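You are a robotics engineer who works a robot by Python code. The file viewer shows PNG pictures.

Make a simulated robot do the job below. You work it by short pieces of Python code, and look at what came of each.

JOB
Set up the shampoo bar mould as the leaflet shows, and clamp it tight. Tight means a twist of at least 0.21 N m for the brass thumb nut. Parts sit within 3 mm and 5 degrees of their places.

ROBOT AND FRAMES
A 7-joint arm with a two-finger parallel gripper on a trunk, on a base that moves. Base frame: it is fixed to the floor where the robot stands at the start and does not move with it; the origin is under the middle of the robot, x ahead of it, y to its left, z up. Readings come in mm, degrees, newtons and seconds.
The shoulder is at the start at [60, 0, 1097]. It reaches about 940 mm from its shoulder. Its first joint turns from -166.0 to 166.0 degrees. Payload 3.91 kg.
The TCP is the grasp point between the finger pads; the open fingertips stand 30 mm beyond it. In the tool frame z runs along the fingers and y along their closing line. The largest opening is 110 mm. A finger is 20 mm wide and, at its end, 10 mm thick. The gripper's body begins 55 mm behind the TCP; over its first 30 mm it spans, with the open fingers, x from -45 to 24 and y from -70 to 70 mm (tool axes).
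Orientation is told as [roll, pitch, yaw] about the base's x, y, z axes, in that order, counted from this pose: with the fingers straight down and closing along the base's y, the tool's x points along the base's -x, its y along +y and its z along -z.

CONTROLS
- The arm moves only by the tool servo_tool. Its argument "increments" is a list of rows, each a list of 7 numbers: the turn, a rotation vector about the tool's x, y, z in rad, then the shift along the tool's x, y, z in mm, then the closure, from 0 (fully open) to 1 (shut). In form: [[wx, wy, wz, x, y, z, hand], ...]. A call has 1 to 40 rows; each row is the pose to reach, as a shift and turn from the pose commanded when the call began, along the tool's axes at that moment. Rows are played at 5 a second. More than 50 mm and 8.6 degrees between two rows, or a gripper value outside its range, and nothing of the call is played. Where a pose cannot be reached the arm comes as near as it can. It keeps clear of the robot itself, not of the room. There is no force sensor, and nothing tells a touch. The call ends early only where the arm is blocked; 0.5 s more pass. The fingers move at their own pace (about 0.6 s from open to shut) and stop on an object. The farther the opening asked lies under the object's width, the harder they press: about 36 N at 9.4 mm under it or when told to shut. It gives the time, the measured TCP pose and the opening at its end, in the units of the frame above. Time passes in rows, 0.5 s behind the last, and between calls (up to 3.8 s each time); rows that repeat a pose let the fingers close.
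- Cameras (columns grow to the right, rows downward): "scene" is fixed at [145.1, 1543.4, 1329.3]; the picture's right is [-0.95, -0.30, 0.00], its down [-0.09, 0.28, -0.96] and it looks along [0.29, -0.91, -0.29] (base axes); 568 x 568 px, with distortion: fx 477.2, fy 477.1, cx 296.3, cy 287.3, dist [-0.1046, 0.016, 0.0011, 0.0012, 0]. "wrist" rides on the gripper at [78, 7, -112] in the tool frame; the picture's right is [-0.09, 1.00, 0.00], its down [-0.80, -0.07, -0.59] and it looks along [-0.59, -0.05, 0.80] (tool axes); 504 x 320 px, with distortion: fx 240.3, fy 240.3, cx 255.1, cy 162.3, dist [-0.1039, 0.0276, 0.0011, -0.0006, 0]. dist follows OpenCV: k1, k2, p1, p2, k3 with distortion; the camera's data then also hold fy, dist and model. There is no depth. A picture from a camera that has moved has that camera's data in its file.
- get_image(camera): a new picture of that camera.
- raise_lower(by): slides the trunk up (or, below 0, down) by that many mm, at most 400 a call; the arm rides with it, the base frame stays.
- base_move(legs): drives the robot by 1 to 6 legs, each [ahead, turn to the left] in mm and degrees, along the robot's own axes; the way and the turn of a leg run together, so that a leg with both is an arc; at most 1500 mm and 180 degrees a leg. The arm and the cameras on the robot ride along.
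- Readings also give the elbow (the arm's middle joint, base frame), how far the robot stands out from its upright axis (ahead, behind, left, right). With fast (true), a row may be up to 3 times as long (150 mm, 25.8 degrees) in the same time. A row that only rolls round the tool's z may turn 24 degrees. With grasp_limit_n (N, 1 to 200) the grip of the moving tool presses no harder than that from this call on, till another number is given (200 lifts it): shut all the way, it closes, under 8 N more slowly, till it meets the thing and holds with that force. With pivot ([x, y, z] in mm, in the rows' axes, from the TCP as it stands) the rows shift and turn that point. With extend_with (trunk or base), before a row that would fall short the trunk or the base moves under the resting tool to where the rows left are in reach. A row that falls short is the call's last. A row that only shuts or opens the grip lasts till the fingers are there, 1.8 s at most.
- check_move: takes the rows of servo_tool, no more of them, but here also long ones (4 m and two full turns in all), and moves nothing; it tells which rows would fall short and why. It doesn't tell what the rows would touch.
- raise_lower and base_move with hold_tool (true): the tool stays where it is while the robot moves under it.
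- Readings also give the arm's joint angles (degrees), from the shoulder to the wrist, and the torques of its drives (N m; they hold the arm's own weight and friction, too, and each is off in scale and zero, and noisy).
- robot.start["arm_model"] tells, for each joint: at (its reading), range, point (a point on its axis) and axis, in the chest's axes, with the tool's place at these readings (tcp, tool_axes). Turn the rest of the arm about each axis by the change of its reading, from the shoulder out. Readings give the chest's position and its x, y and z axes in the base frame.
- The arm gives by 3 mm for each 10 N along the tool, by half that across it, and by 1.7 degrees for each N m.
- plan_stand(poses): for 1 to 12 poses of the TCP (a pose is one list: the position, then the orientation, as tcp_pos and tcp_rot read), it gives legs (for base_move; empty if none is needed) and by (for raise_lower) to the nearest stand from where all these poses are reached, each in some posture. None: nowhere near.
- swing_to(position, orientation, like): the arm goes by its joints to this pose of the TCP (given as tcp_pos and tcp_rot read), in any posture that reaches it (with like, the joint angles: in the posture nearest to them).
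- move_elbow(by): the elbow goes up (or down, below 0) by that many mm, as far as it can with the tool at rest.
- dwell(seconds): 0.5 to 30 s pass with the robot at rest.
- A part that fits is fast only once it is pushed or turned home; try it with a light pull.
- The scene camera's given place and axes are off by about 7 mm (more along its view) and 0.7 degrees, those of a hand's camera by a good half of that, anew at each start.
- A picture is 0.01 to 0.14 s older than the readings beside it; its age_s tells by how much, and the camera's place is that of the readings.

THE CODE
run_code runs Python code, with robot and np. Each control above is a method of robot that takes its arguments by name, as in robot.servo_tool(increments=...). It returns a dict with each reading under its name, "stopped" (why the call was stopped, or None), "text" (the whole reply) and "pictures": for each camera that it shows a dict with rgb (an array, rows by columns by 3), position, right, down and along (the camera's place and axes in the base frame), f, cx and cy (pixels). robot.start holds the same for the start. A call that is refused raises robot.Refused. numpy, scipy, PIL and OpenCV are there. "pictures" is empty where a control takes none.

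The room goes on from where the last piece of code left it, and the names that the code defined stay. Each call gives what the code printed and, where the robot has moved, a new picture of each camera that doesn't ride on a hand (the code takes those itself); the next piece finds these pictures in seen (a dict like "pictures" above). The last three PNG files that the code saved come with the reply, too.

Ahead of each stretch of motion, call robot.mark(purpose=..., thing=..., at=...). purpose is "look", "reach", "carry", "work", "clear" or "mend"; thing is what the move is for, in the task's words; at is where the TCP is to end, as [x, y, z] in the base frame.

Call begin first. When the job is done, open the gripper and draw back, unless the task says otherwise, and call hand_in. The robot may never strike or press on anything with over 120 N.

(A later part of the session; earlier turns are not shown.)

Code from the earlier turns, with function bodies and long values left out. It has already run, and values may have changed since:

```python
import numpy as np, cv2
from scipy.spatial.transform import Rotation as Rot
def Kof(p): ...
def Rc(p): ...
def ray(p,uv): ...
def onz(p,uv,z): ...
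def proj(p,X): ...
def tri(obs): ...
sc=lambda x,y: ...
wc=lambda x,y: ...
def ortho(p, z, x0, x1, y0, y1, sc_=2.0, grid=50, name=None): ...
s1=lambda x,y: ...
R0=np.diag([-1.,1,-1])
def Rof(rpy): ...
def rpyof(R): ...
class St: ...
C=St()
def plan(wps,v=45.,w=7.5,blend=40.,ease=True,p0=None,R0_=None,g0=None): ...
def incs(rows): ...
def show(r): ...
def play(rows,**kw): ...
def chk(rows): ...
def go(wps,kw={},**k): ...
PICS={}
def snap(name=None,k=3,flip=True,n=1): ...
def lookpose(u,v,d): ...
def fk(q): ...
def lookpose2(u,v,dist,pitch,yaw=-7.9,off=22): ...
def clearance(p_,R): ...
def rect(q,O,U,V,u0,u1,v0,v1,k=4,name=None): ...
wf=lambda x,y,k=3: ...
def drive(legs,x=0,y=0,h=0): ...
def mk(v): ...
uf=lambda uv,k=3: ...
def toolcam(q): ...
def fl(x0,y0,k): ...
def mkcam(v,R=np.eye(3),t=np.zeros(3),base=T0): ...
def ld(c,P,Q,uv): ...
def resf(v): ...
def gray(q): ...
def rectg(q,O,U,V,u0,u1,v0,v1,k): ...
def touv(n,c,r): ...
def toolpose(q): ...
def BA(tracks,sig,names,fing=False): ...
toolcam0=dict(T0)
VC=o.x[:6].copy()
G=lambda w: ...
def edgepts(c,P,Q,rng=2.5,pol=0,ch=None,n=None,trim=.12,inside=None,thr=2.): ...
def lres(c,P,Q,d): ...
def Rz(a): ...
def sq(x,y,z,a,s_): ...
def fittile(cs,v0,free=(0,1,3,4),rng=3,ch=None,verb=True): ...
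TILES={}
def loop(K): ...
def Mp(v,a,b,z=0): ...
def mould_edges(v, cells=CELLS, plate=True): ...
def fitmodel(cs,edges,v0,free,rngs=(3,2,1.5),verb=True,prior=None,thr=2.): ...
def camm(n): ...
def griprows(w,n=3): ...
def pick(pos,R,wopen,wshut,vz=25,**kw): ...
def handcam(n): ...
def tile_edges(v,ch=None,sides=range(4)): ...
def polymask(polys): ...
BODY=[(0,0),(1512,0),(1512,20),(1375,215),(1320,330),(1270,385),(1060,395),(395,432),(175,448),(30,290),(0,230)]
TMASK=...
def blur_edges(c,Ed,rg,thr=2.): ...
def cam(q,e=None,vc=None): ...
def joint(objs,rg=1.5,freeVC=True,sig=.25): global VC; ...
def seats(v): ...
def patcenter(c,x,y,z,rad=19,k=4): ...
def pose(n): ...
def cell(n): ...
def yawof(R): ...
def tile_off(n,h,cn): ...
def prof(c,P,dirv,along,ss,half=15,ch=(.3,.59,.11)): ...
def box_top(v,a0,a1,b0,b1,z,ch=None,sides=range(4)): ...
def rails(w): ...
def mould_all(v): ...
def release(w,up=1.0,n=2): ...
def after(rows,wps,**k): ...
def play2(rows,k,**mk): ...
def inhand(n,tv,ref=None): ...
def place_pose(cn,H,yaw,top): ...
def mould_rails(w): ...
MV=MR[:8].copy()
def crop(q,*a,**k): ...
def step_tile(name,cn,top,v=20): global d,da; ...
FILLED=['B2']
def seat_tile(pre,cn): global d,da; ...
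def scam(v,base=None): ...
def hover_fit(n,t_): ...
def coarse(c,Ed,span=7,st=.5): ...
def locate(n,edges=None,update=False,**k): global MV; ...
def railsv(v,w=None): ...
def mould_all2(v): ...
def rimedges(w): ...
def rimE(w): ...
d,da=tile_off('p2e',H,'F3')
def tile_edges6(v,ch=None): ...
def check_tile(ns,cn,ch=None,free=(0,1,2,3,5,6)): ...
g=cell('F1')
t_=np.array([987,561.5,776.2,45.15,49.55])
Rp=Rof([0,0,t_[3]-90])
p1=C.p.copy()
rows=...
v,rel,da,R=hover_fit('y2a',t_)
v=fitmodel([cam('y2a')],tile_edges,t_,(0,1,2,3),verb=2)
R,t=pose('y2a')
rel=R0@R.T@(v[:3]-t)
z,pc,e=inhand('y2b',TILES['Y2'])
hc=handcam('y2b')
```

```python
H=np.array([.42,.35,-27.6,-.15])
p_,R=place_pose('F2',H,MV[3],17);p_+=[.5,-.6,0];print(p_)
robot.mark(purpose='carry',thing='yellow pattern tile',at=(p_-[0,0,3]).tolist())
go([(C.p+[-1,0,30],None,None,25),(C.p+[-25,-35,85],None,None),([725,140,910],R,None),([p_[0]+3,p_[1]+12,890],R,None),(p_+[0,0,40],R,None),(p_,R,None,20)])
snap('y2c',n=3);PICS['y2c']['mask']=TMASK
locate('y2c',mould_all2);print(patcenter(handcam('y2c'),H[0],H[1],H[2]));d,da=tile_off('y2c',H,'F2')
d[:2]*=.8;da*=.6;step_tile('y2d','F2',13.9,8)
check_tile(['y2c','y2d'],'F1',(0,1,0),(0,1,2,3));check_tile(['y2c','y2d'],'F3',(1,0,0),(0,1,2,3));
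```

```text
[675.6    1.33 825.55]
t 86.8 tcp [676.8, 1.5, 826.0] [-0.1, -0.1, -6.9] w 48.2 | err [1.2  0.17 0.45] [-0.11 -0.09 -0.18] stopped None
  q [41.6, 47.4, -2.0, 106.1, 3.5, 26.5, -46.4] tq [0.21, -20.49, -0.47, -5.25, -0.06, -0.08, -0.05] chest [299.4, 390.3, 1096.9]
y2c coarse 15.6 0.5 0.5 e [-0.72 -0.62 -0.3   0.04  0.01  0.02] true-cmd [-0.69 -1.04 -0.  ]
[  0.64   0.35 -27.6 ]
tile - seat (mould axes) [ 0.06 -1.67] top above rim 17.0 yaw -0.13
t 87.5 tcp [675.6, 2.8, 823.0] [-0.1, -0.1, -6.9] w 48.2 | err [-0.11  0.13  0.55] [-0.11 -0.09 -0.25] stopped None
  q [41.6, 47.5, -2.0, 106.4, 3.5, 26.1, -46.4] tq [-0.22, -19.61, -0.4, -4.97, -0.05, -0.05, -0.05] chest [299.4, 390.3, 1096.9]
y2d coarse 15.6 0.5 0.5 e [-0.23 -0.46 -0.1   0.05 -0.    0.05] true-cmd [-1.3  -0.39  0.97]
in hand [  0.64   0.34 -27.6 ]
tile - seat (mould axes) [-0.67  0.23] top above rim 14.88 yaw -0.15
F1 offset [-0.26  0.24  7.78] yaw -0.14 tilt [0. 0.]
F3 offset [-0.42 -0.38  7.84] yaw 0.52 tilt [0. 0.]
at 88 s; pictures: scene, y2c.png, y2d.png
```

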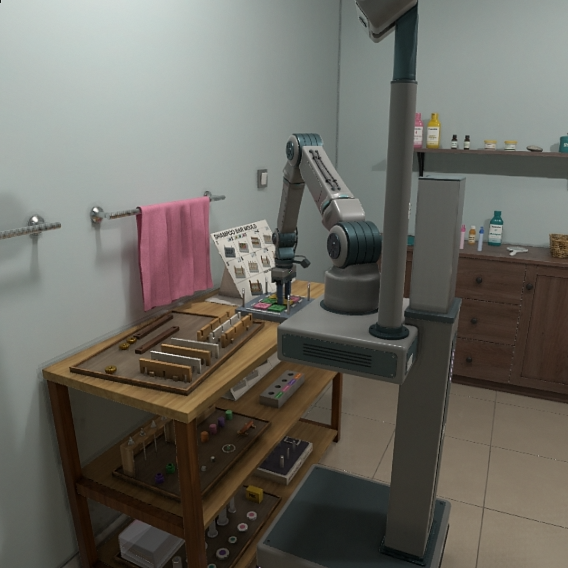

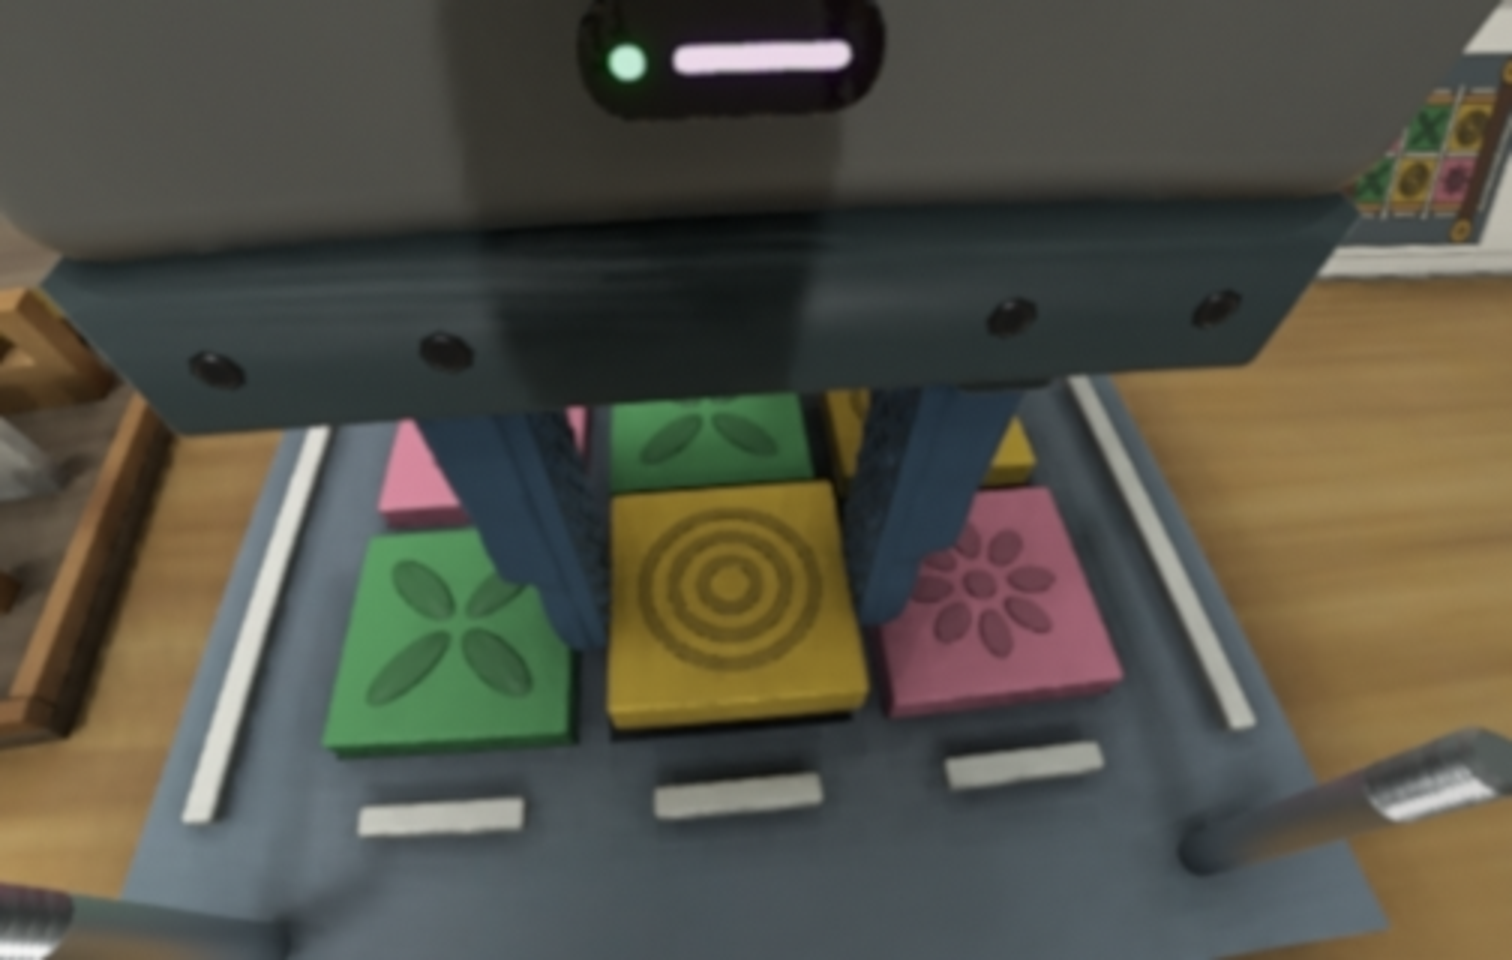

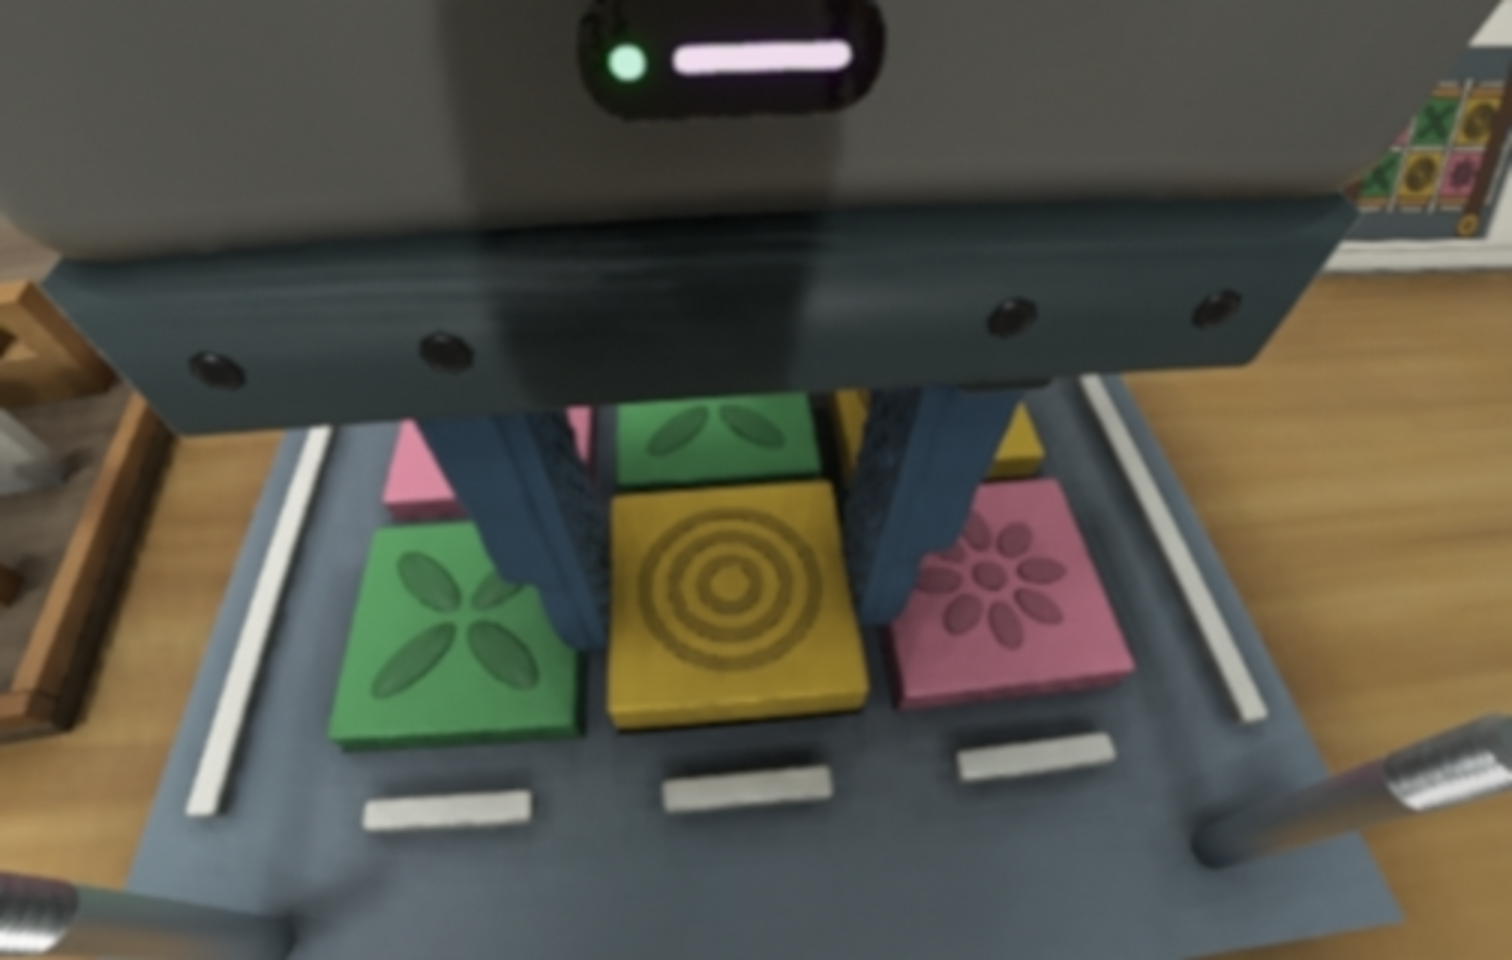

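```python
d[:2]*=.7;da*=.5;step_tile('y2e','F2',13.9,8)
if np.abs(Rz(-MV[3])@d)[:2].max()<.42:
    robot.mark(purpose='clear',thing='yellow pattern tile',at=C.p.tolist())
    play([(C.p,C.R,G(54))]*2)
    snap('y2f',n=3);PICS['y2f']['mask']=polymask([BODY,[(380,420),(560,400),(600,560),(595,662),(535,655),(505,598),(470,592)],[(870,380),(1060,380),(990,560),(950,570),(930,635),(870,640),(850,540)]])
    FILLED.append('F2');locate('y2f',mould_all2);check_tile(['y2f'],'F2',(1,1,-1));check_tile(['y2f'],'F2',(1,1,-1),(0,1,2,3))
```

```text
t 88.0 tcp [675.0, 3.5, 823.7] [-0.1, -0.1, -6.9] w 48.2 | err [-1.16  1.05  2.23] [-0.11 -0.09 -0.33] stopped None
  q [41.4, 47.6, -2.0, 106.3, 3.5, 26.1, -46.3] tq [0.47, -19.6, -0.44, -5.45, -0.04, 0.04, -0.07] chest [299.4, 390.4, 1096.9]
y2e coarse 15.5 -0.5 0.0 e [ 0.29 -0.22 -0.39  0.02  0.    0.04] true-cmd [-0.52  0.26  1.66]
in hand [  0.63   0.34 -27.6 ]
tile - seat (mould axes) [0.49 0.82] top above rim 14.59 yaw -0.12
at 88 s; pictures: scene, y2e.png
```

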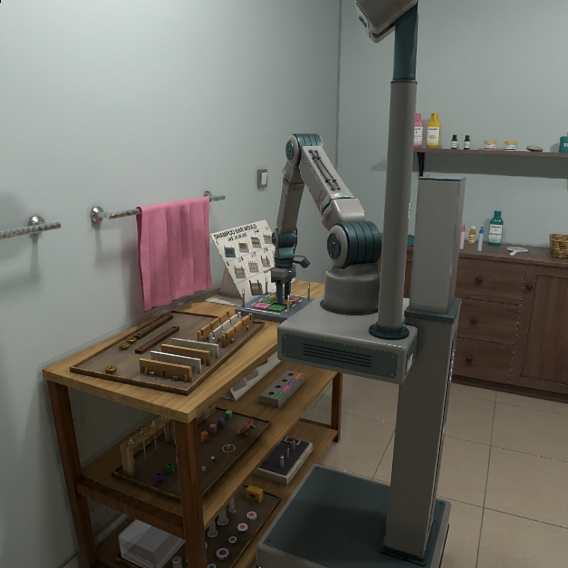

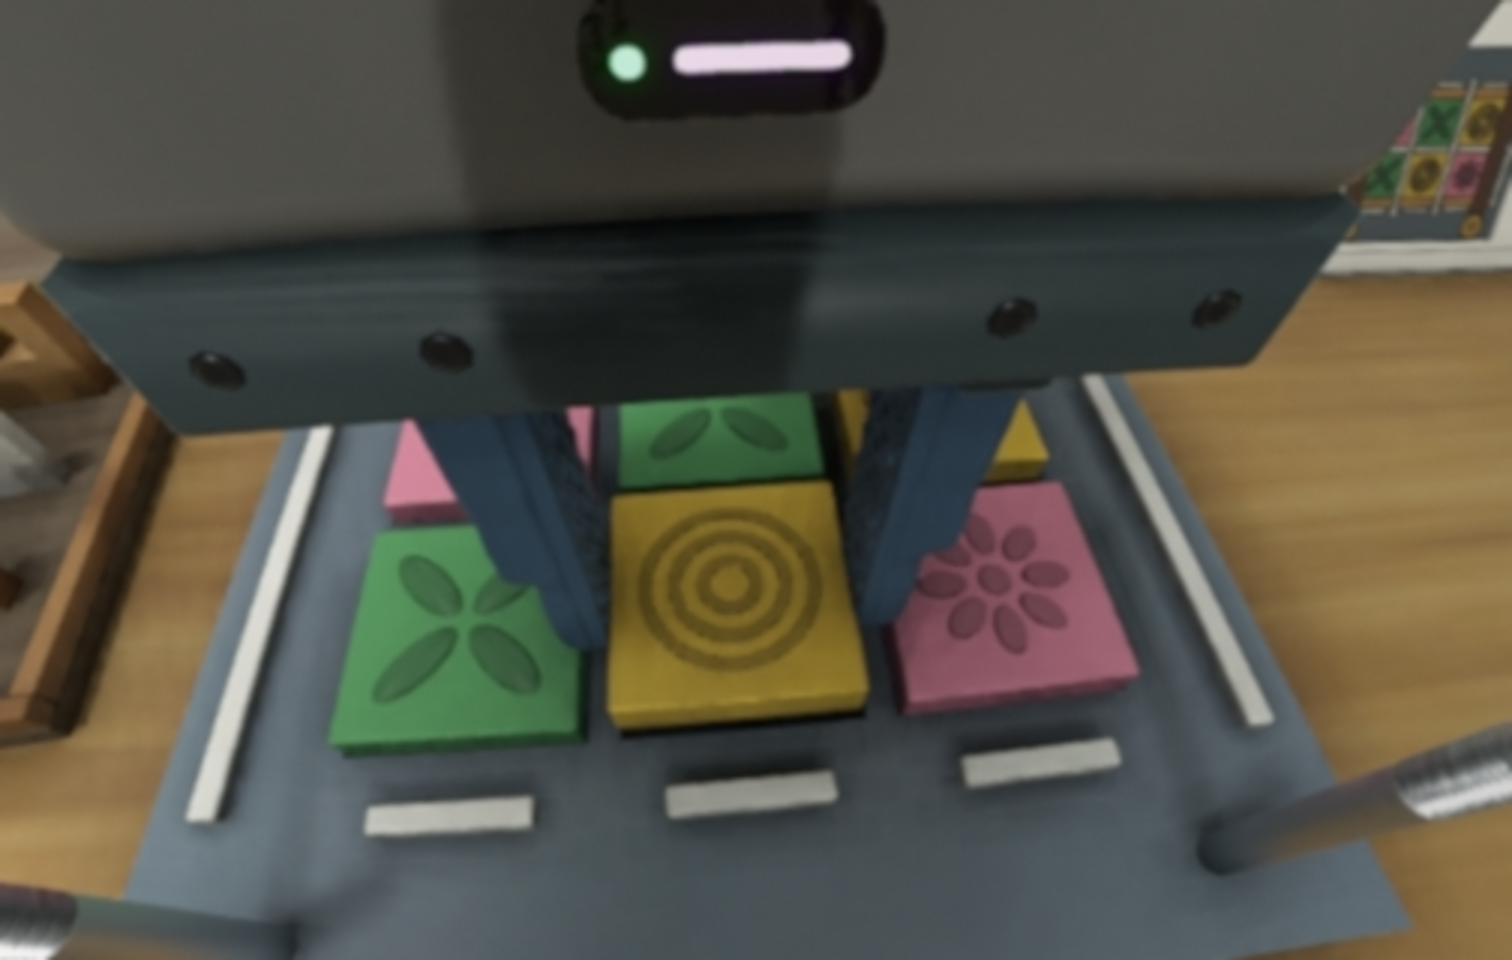

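```python
d[:2]*=.55;da*=.5;step_tile('y2g','F2',d[2]-.2,8)
if np.abs(Rz(-MV[3])@d)[:2].max()<.5:
    robot.mark(purpose='clear',thing='yellow pattern tile',at=C.p.tolist())
    play([(C.p,C.R,G(54))]*2)
    snap('y2f',n=3);PICS['y2f']['mask']=polymask([BODY,[(380,420),(560,400),(600,560),(595,662),(535,655),(505,598),(470,592)],[(870,380),(1060,380),(990,560),(950,570),(930,635),(870,640),(850,540)]])
    FILLED.append('F2');locate('y2f',mould_all2);check_tile(['y2f'],'F2',(1,1,-1));check_tile(['y2f'],'F2',(1,1,-1),(0,1,2,3))
```

```text
t 88.7 tcp [674.5, 3.1, 823.4] [-0.1, -0.1, -6.3] w 48.2 | err [-1.34  1.06  2.13] [-0.11 -0.09  0.21] stopped None
  q [41.6, 47.6, -1.9, 106.3, 3.4, 26.1, -46.7] tq [0.2, -19.5, -0.09, -5.28, -0.11, 0.05, -0.12] chest [299.4, 390.4, 1096.9]
y2g coarse 15.6 0.0 0.5 e [ 0.69 -0.67 -0.37  0.06  0.   -0.03] true-cmd [-0.8   0.25  1.64]
in hand [  0.63   0.35 -27.6 ]
tile - seat (mould axes) [-0.06  0.32] top above rim 14.37 yaw 0.35
t 89.5 tcp [674.5, 3.0, 823.3] [-0.1, -0.1, -6.3] w 54.5 | err [-1.34  0.96  2.03] [-0.11 -0.09  0.21] stopped None
  q [41.6, 47.6, -1.9, 106.2, 3.3, 26.1, -46.7] tq [0.36, -19.95, -0.15, -5.24, -0.02, 0.0, -0.18] chest [299.4, 390.3, 1096.9]
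y2f coarse 15.6 -0.5 0.5 e [ 0.73 -0.65 -0.38  0.06 -0.   -0.01] true-cmd [-0.71  0.18  1.48]
F2 offset [-0.21 -0.02  8.07] yaw 0.24 tilt [ 0.13 -0.62]
F2 offset [-0.38 -0.02  8.48] yaw 0.19 tilt [0. 0.]
at 90 s; pictures: scene, y2g.png, y2f.png
```

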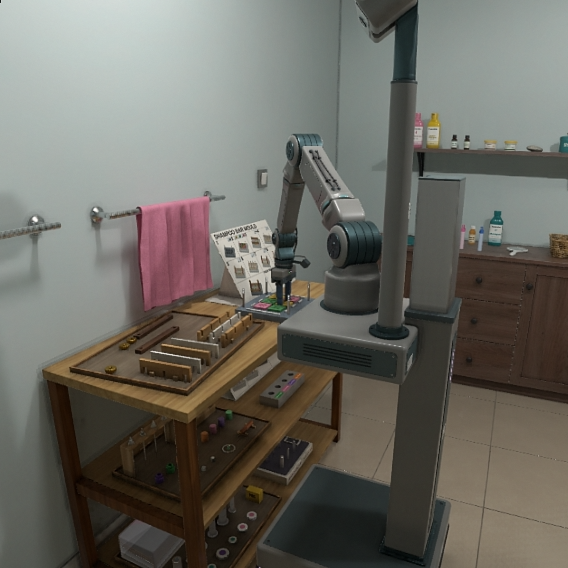

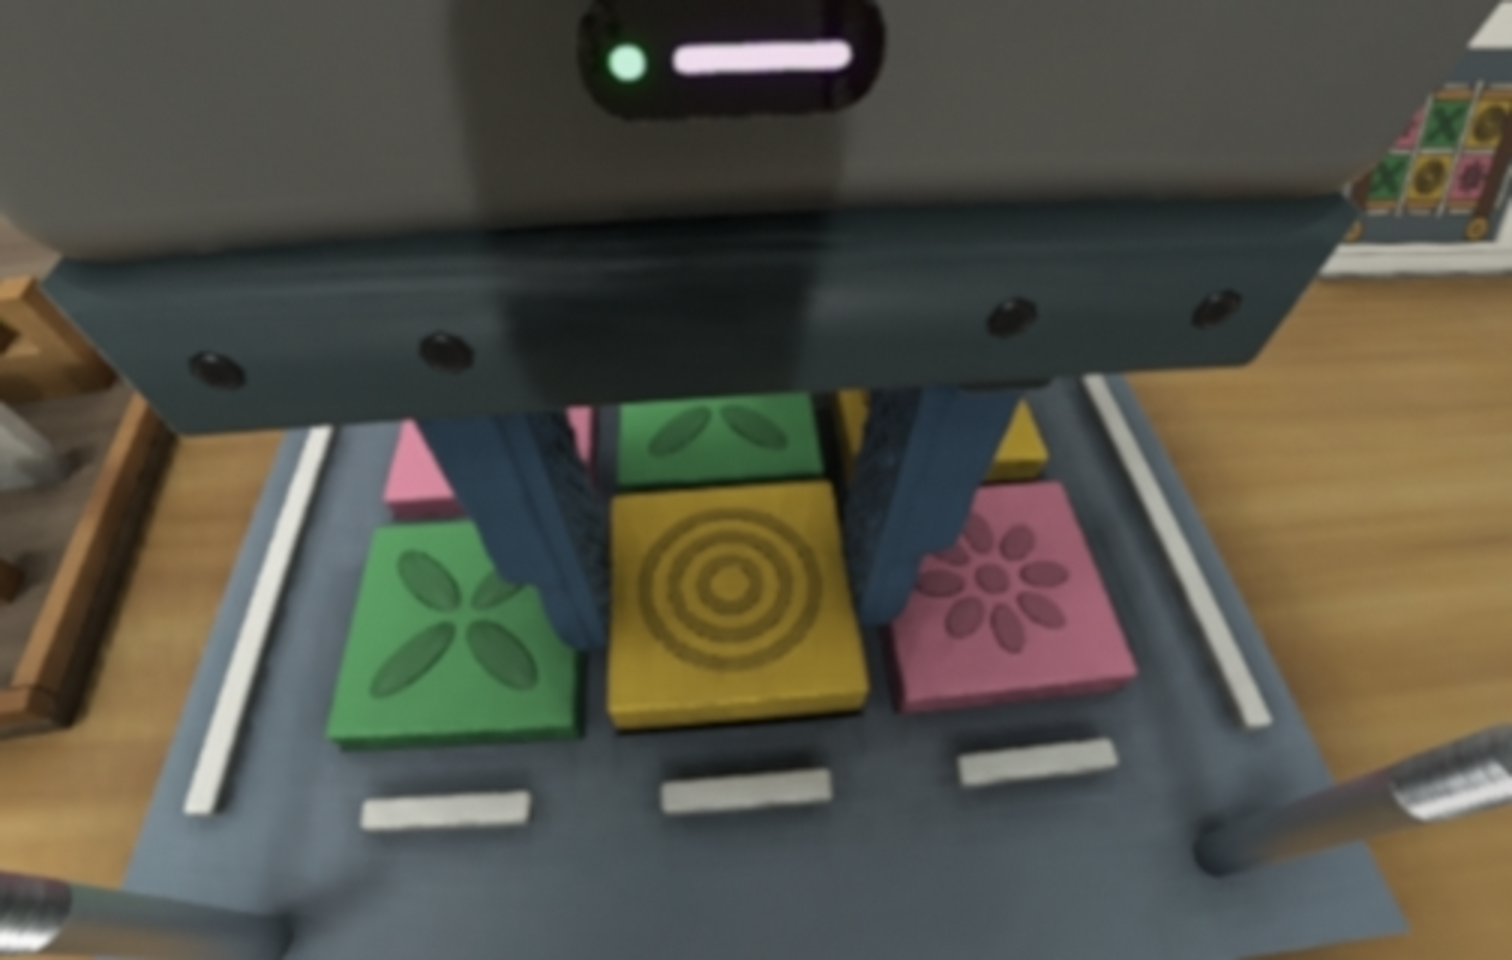

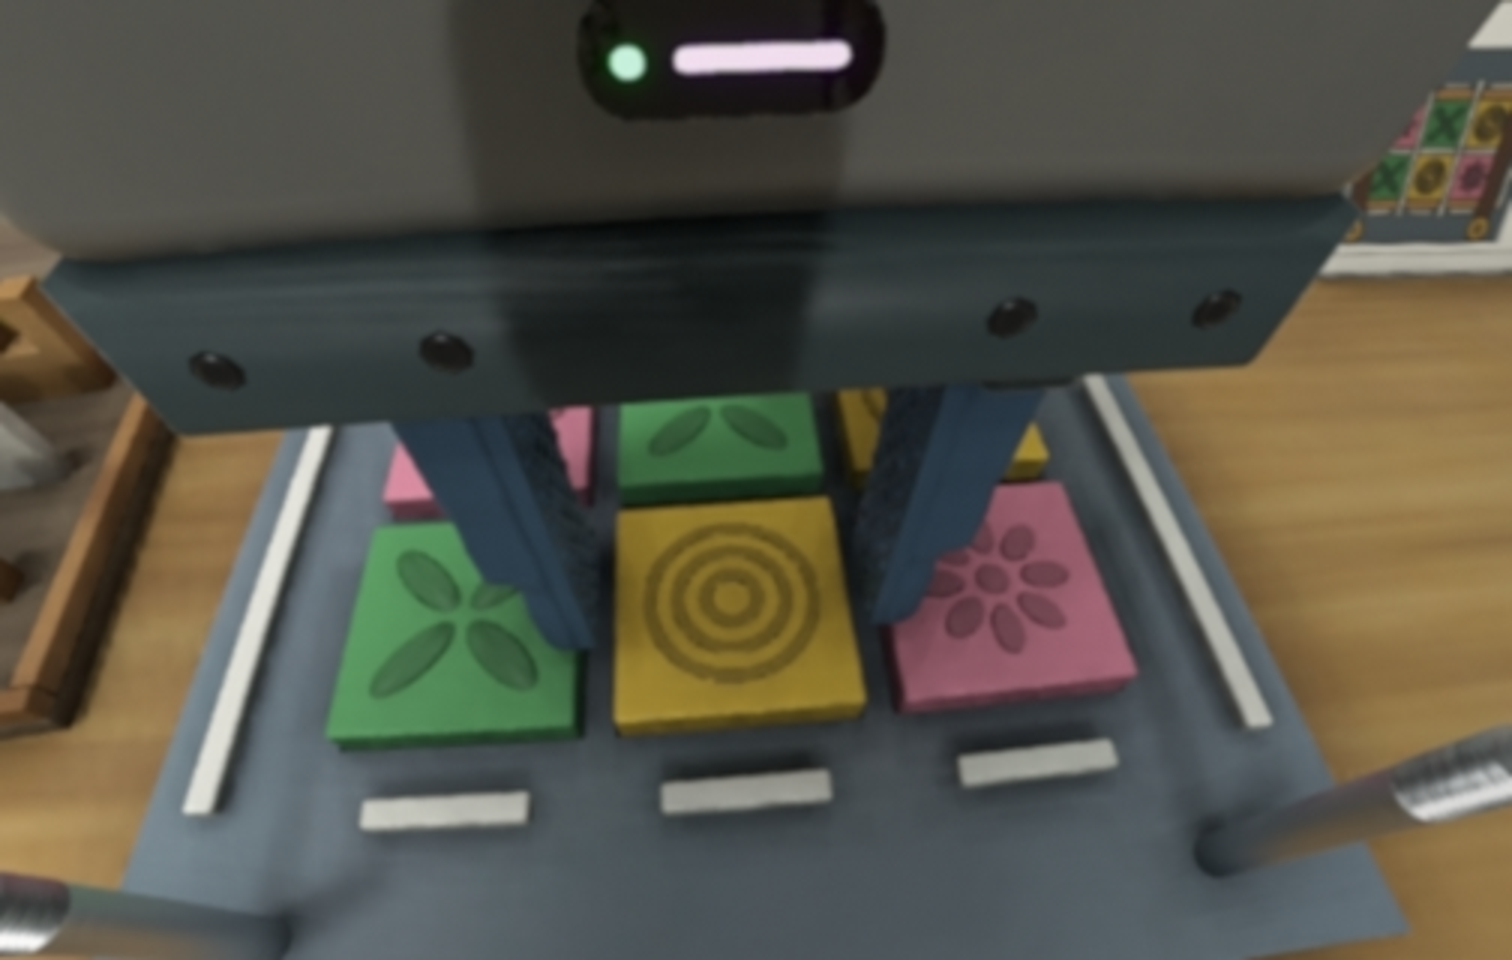

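```python
crop('p1a',780,360,1512,960,6,'c.png',gam=.65);
crop('y1a',900,340,1512,760,7,'c2.png',gam=.65);
crop('M0',0,400,460,700,9,'c3.png',gam=.8);
```

```text
at 90 s; pictures: c.png, c2.png, c3.png
```

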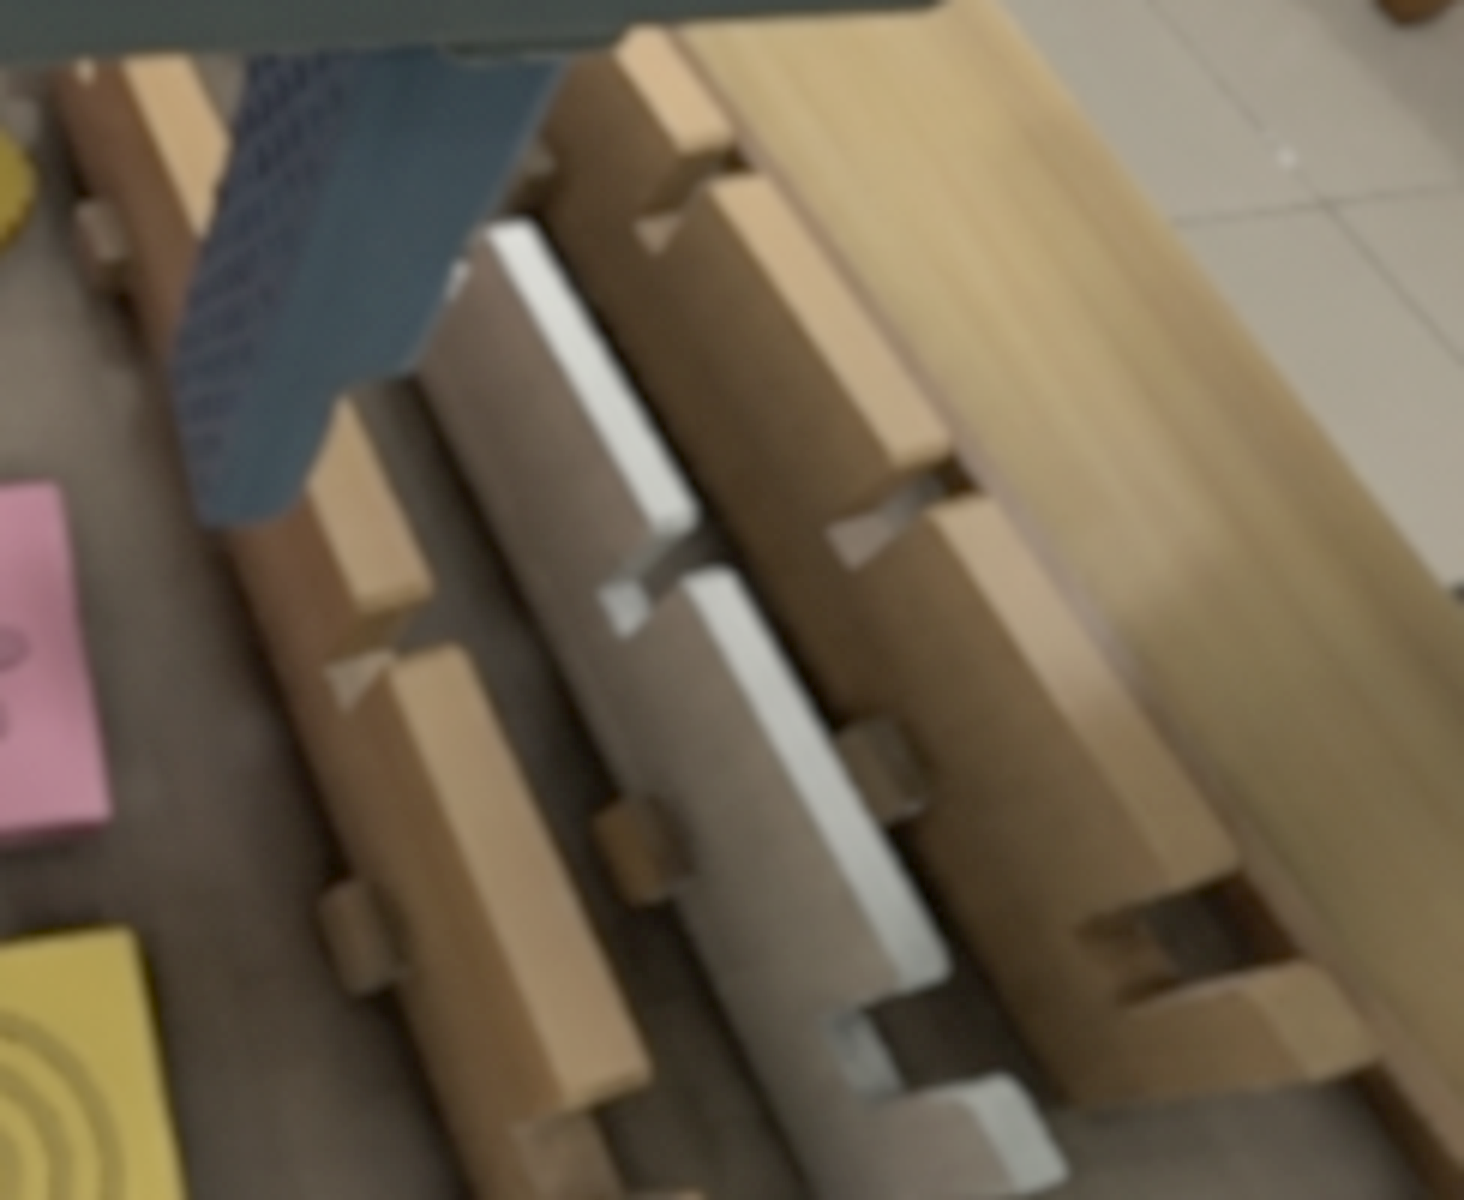

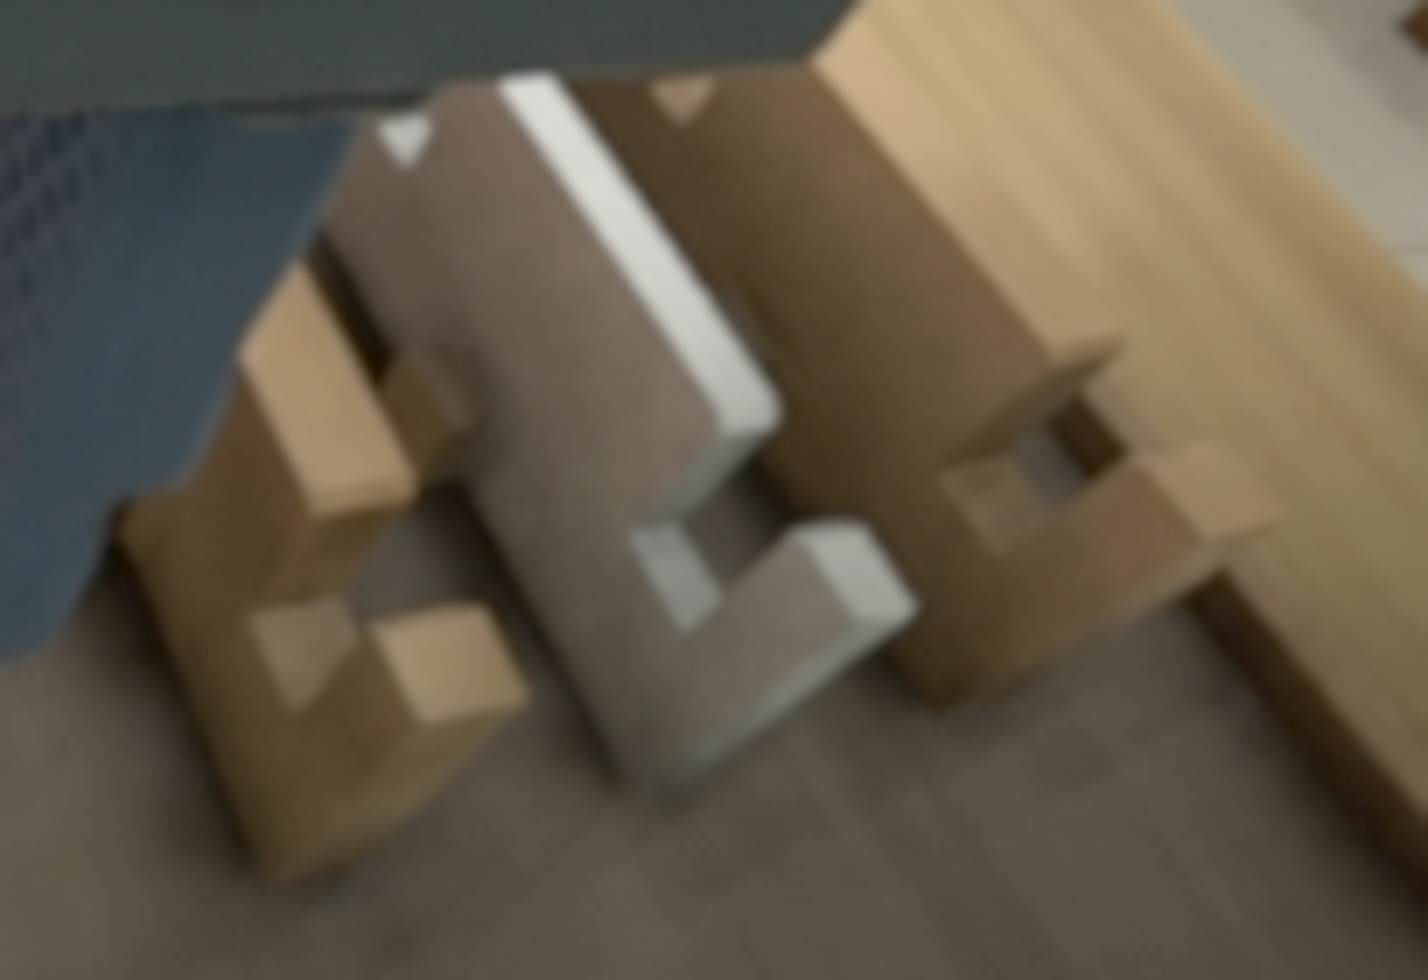

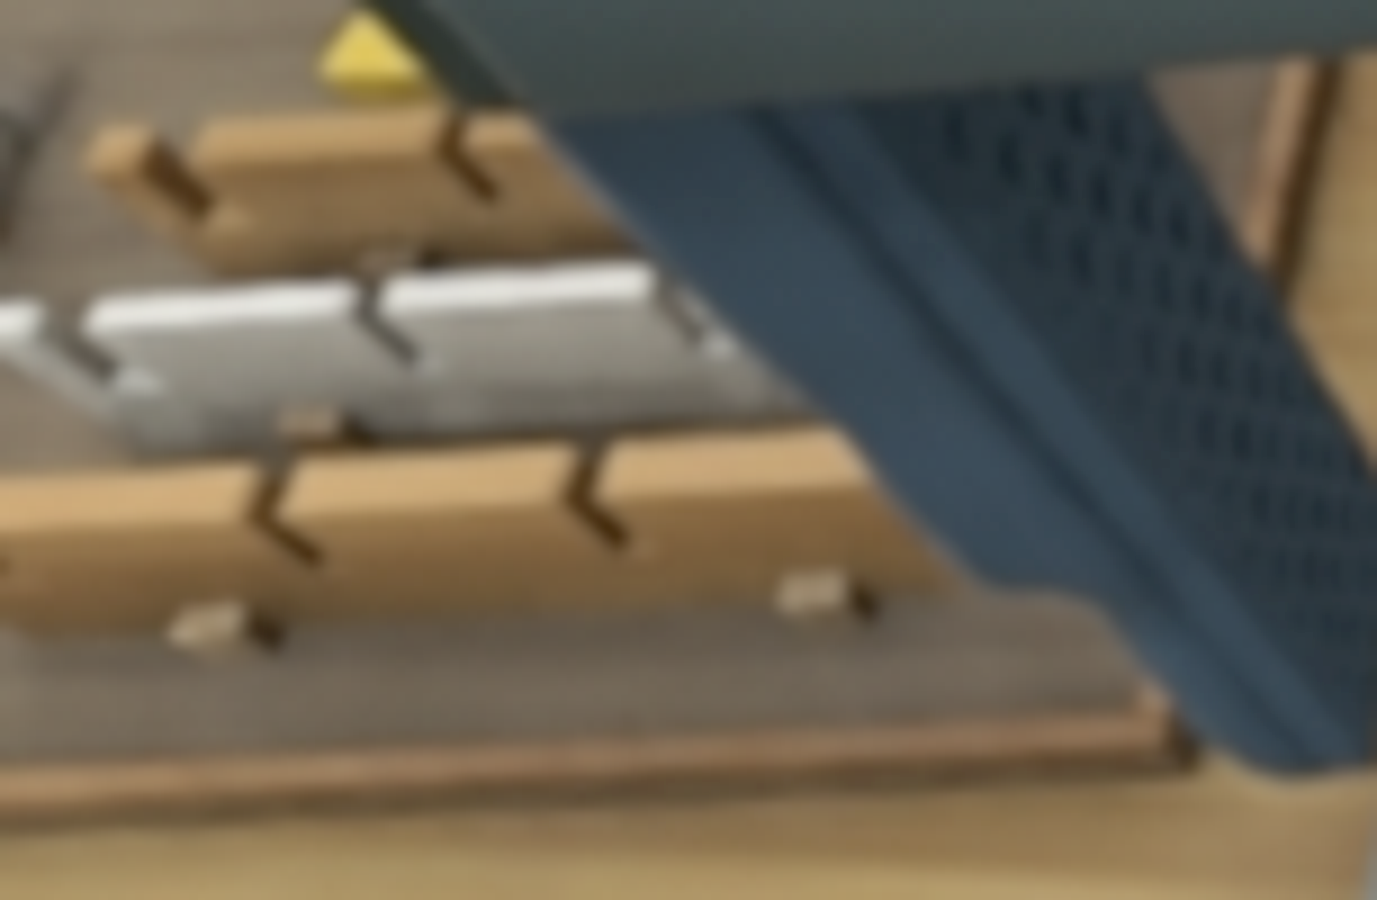

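```python
def c7(x0,y0,k): return lambda x,y:np.array([503-(round(x0/3)+(x+.5)/k-.5),319-(round(y0/3)+(y+.5)/k-.5)])
A_=c7(780,360,6);B_=c7(900,340,7);D_=c7(0,400,9)
cp,cy,cM=cam('p1a'),cam('y1a'),cam('M0')
print(tri([(cp,A_(565,1100)),(cy,B_(315,505))]))
print(tri([(cp,A_(1020,1205)),(cy,B_(860,622))]))
print(tri([(cp,A_(1322,1075)),(cy,B_(1212,545))]))
print(tri([(cy,B_(428,722)),(cM,D_(103,128))]))
print(tri([(cy,B_(528,700)),(cM,D_(85,165))]))
print(tri([(cy,B_(688,630)),(cp,A_(868,1105))]),tri([(cy,B_(635,532)),(cp,A_(825,1020))]))
for z in(806,):
    print(onz(cp,[A_(395,660),A_(465,648),A_(360,600),A_(565,1090),A_(650,1070)],z))
    print(onz(cp,[A_(487,230),A_(657,520),A_(688,578),A_(912,980),A_(965,1090)],z))
    print(onz(cp,[A_(620,50),A_(680,145),A_(710,185),A_(895,455),A_(928,510),A_(1172,885),A_(1252,985),A_(1322,1075)],z))
```

```text
(array([812.64, 373.3 , 805.76]), [array([-1., -0.]), array([ 1.1, -0.1])])
(array([773.71, 395.26, 809.05]), [array([-1.2, -0.2]), array([ 1.1, -0. ])])
(array([731.29, 395.14, 805.12]), [array([-0.4, -0.1]), array([ 0.3, -0. ])])
(array([812.27, 394.22, 806.86]), [array([0.3, 0.1]), array([ 0.1, -0. ])])
(array([803.26, 394.01, 806.37]), [array([0.9, 0.3]), array([ 0.3, -0.1])])
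(array([770.2 , 384.94, 785.89]), [array([ 0.6, -0. ]), array([-0.6, -0.1])]) (array([771.98, 375.19, 789.  ]), [array([ 0.5, -0. ]), array([-0.5, -0. ])])
[[811.17 324.35 806.  ]
 [802.24 325.25 806.  ]
 [812.2  316.17 806.  ]
 [812.93 372.24 806.  ]
 [803.3  373.13 806.  ]]
[[770.46 268.53 806.  ]
 [770.16 316.47 806.  ]
 [770.41 324.68 806.  ]
 [770.5  373.78 806.  ]
 [771.39 384.83 806.  ]]
[[731.31 240.77 806.  ]
 [732.62 261.19 806.  ]
 [732.36 269.39 806.  ]
 [732.67 316.98 806.  ]
 [733.28 325.27 806.  ]
 [734.29 374.25 806.  ]
 [732.98 385.6  806.  ]
 [732.26 394.91 806.  ]]
at 90 s; pictures: none, as the robot has not moved
```

```python
def long_edges(v,ch=None,short=True):
    # v: x,y,ztop,yaw,t,halfL,wi,so,wo  (length along the frame's y)
    t,hl,wi,so,wo=v[4:9];pi=28.54;E=[]
    segs=[(-hl,-so-wo/2),(-so+wo/2,-pi-wi/2),(-pi+wi/2,pi-wi/2),(pi+wi/2,so-wo/2),(so+wo/2,hl)]
    for b0,b1 in segs: E+=box_top(v,-t/2,t/2,b0,b1,0,ch,sides=range(4) if short else (1,3))
    return E
for n in('p1a','y1a','p1b','y1b'):
    q=PICS[n];q['mask']=polymask([BODY,[(860,380),(1075,380),(1010,545),(950,560),(930,635),(865,640),(850,540)],[(370,420),(560,400),(600,560),(595,662),(535,655),(505,598),(460,592)]])
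cs_=[cam(n) for n in('p1a','y1a','p1b','y1b','M0')]
LW={}
for n,x,t in(('back',807.3,9.5),('white',768,5.5),('front',728,9.5)):
    LW[n]=fitmodel(cs_,long_edges,[x,292.6,806.3,-.6,t,102,8.3,87,12.5],range(9),rngs=(2.5,2,1.5),verb=1,thr=3)
L=sum([[e[:2] for e in long_edges(LW[n])] for n in LW],[])
crop('p1a',780,360,1512,960,6,'c.png',L,gam=.65);
crop('y1b',950,340,1512,760,7,'c2.png',L,gam=.65);
```

```text
fit [807.96 293.59 807.46  -0.45   9.91 101.55   6.4   86.53  12.49] mad 0.16 315
fit [767.35 293.06 805.94  -0.27   6.31 102.05   6.23  87.04  11.38] mad 0.22 400
fit [727.32 293.58 805.51  -0.54   9.88 101.72   7.15  85.82  12.56] mad 0.24 317
at 90 s; pictures: c.png, c2.png
```

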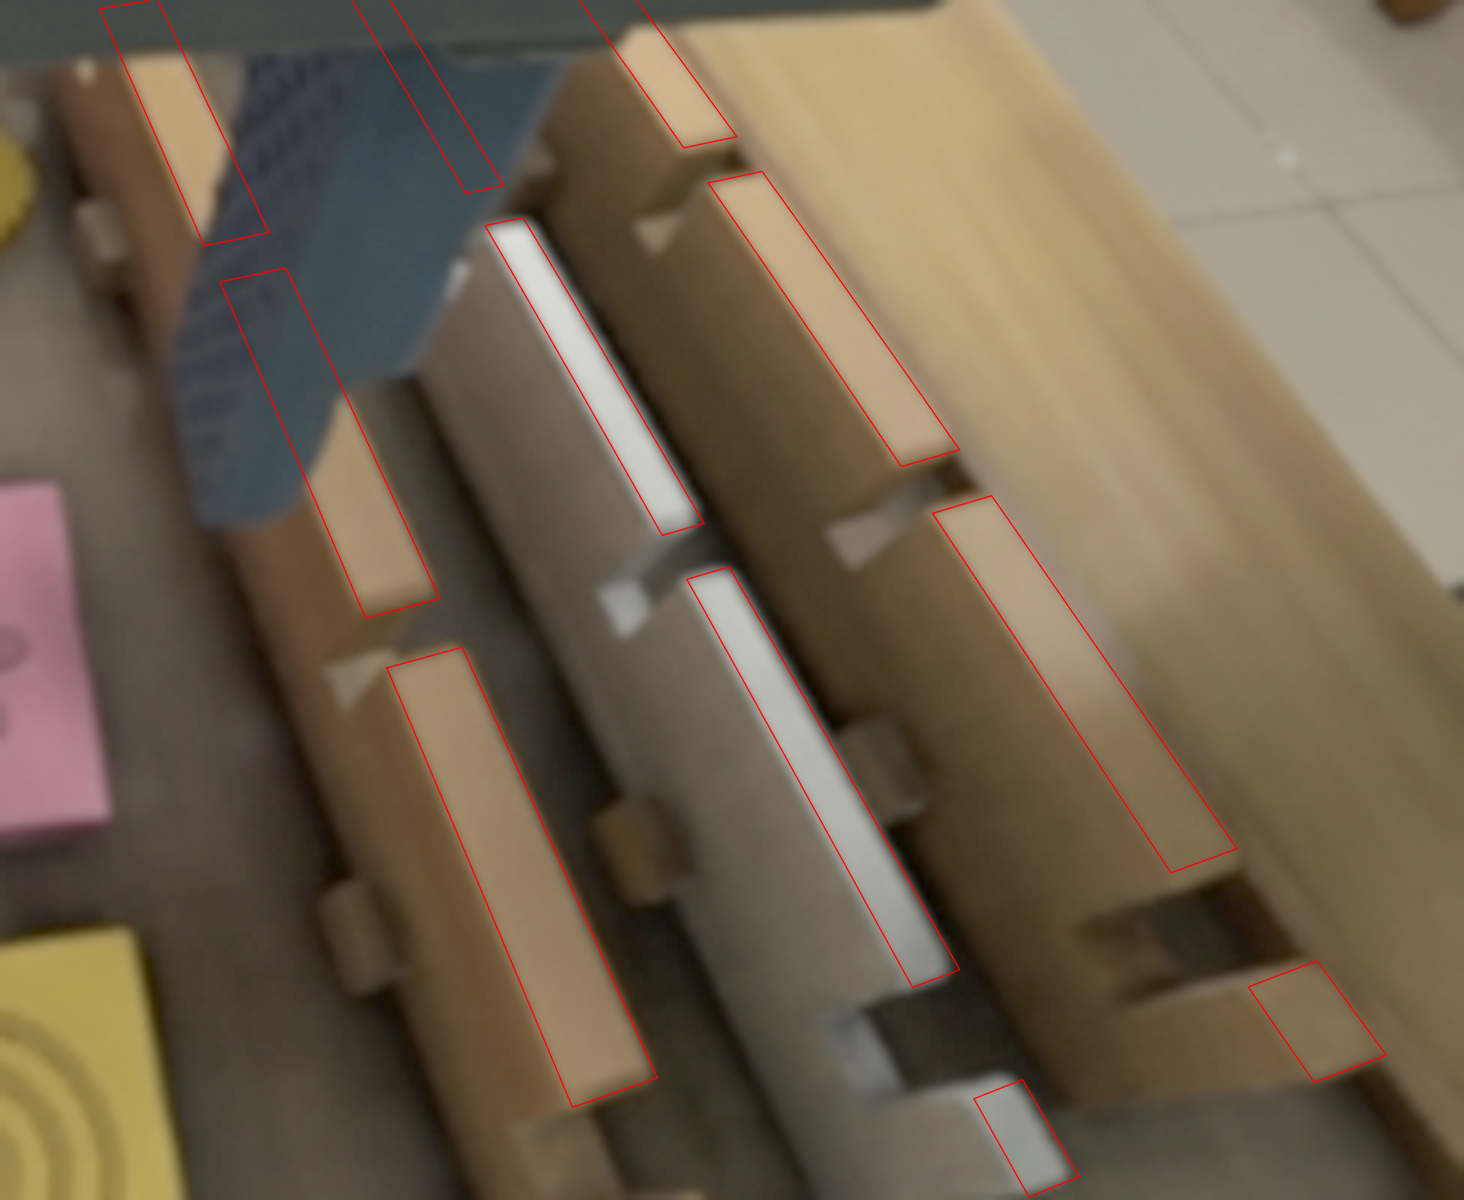

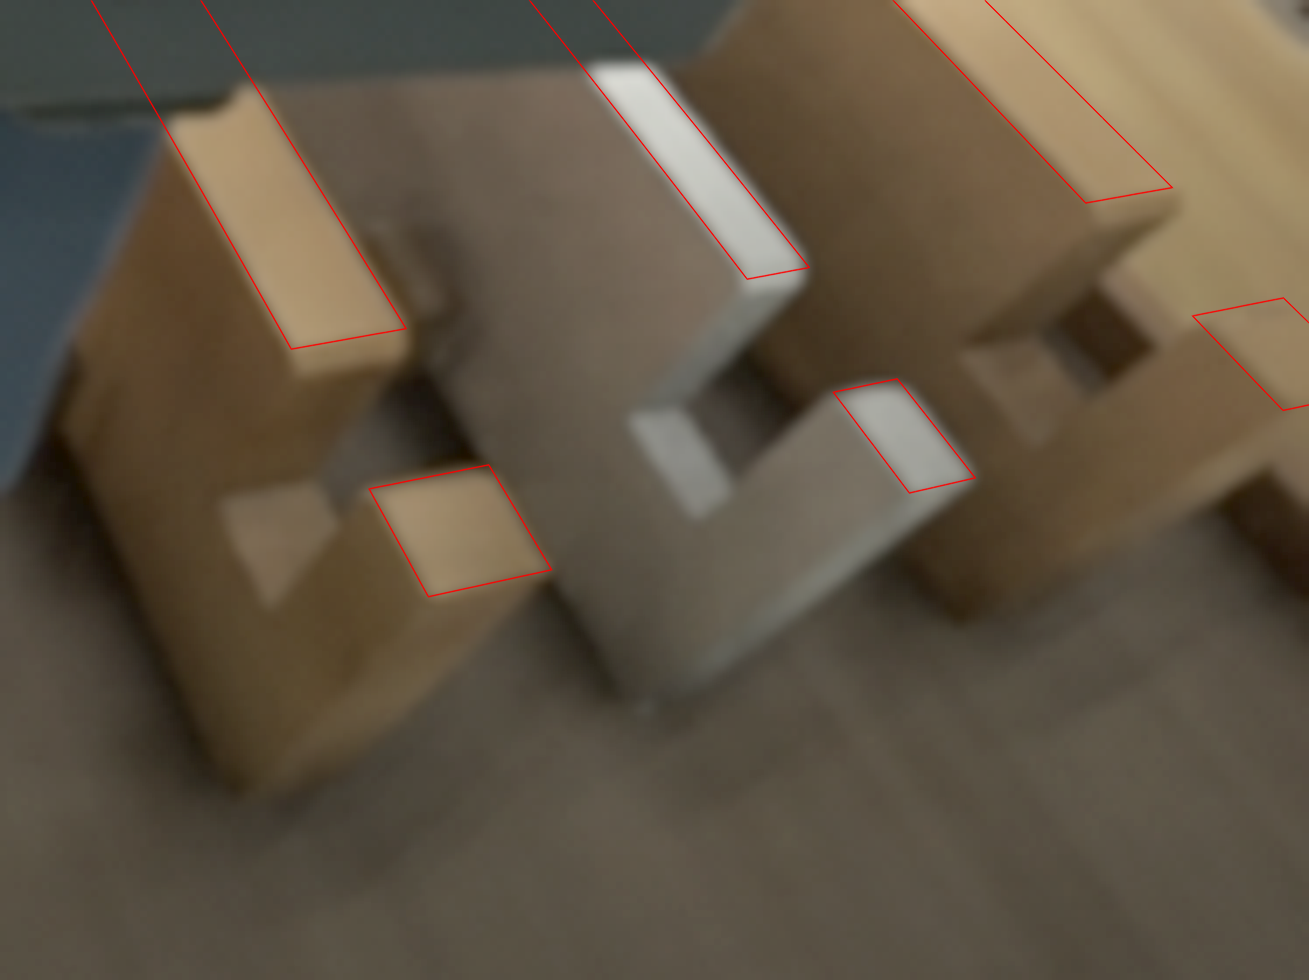

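```python
uu,vv=np.meshgrid(np.arange(504),np.arange(320));RAYS=ray(toolcam0,np.c_[uu.ravel(),vv.ravel()]).astype('f4')
def boxmask(c,boxes,dil=2):
    """boxes: (centre, R, half sizes)"""
    D=RAYS@Rc(c).T.astype('f4');m=np.zeros(len(D),bool)
    for ctr,R,hs in boxes:
        o=(R.T@(c['position']-ctr)).astype('f4');dd=D@R.astype('f4');dd[np.abs(dd)<1e-9]=1e-9;hs=np.array(hs,'f4')
        t1=(-hs-o)/dd;t2=(hs-o)/dd;m|=(np.minimum(t1,t2).max(1)<np.maximum(t1,t2).min(1))&(np.maximum(t1,t2).min(1)>0)
    m=m.reshape(320,504).astype('u1')
    return (cv2.dilate(m,np.ones((2*dil+1,)*2)) if dil else m)>0
BODYM=polymask([BODY]);I3=np.eye(3)
def fingermask(w):
    B=[]
    for s_ in(1,-1): B+=[(np.array([0,.35+s_*(w/2+5),-15.5]),I3,(10.5,5.5,15.5)),(np.array([0,.35+s_*(w/2+7),28]),I3,(10.5,7.5,29))]
    return BODYM|boxmask(mkcam(VC,R0,np.zeros(3)),B)
def shot(n,k=3):
    q=snap(n,k=k,n=3);q['fm']=fingermask(q['w']+.7);q['mask']=q['fm'];return q
t_=LW['back'];Rp=Rof([0,0,t_[3]-90]);p1=C.p.copy()
robot.mark(purpose='reach',thing='long wall',at=[t_[0],t_[1],822])
go([(p1+[0,0,25],None,None,25),(p1+[3,8,78],Rof([0,0,-15]),G(45)),([745,160,905],Rof([0,0,-62]),G(30)),([t_[0],t_[1],880],Rp,G(28)),([t_[0],t_[1],850],Rp,G(28),25)])
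shot('wa')
v=fitmodel([cam('wa')],long_edges,[*t_[:2],806.3,t_[3],10,102,6.5,86.8,12],(0,1,3,4,6),verb=2,thr=3)
R,t=pose('wa');rel=R0@R.T@(v[:3]-t);print(rel,v[3]-yawof(R))
```

```text
t 93.0 tcp [810.3, 293.2, 851.4] [0.1, 0.1, -90.6] w 27.7 | err [ 2.34 -0.39  1.4 ] [ 0.1  -0.1  -0.15] stopped None
  q [-12.4, 43.2, -20.5, 114.2, 31.1, 27.9, 52.6] tq [-0.2, -17.03, -2.44, -5.38, -0.13, -0.05, -0.05] chest [299.3, 390.5, 1096.9]
fit [807.22 292.08 806.3   -0.54  10.53 102.     7.22  86.8   12.  ] mad 0.12 144
[(0, 4, 2, 0.79), (0, 5, 11, 0.09), (0, 7, 11, 0.01), (0, 8, 6, -0.02), (0, 9, 25, 0.08), (0, 10, 5, 0.41), (0, 11, 25, 0.08), (0, 13, 27, -0.11), (0, 14, 6, -0.18), (0, 15, 26, -0.04)]
[  1.78  -2.03 -45.59] 90.10988607161744
at 93 s; pictures: scene, wa.png
```

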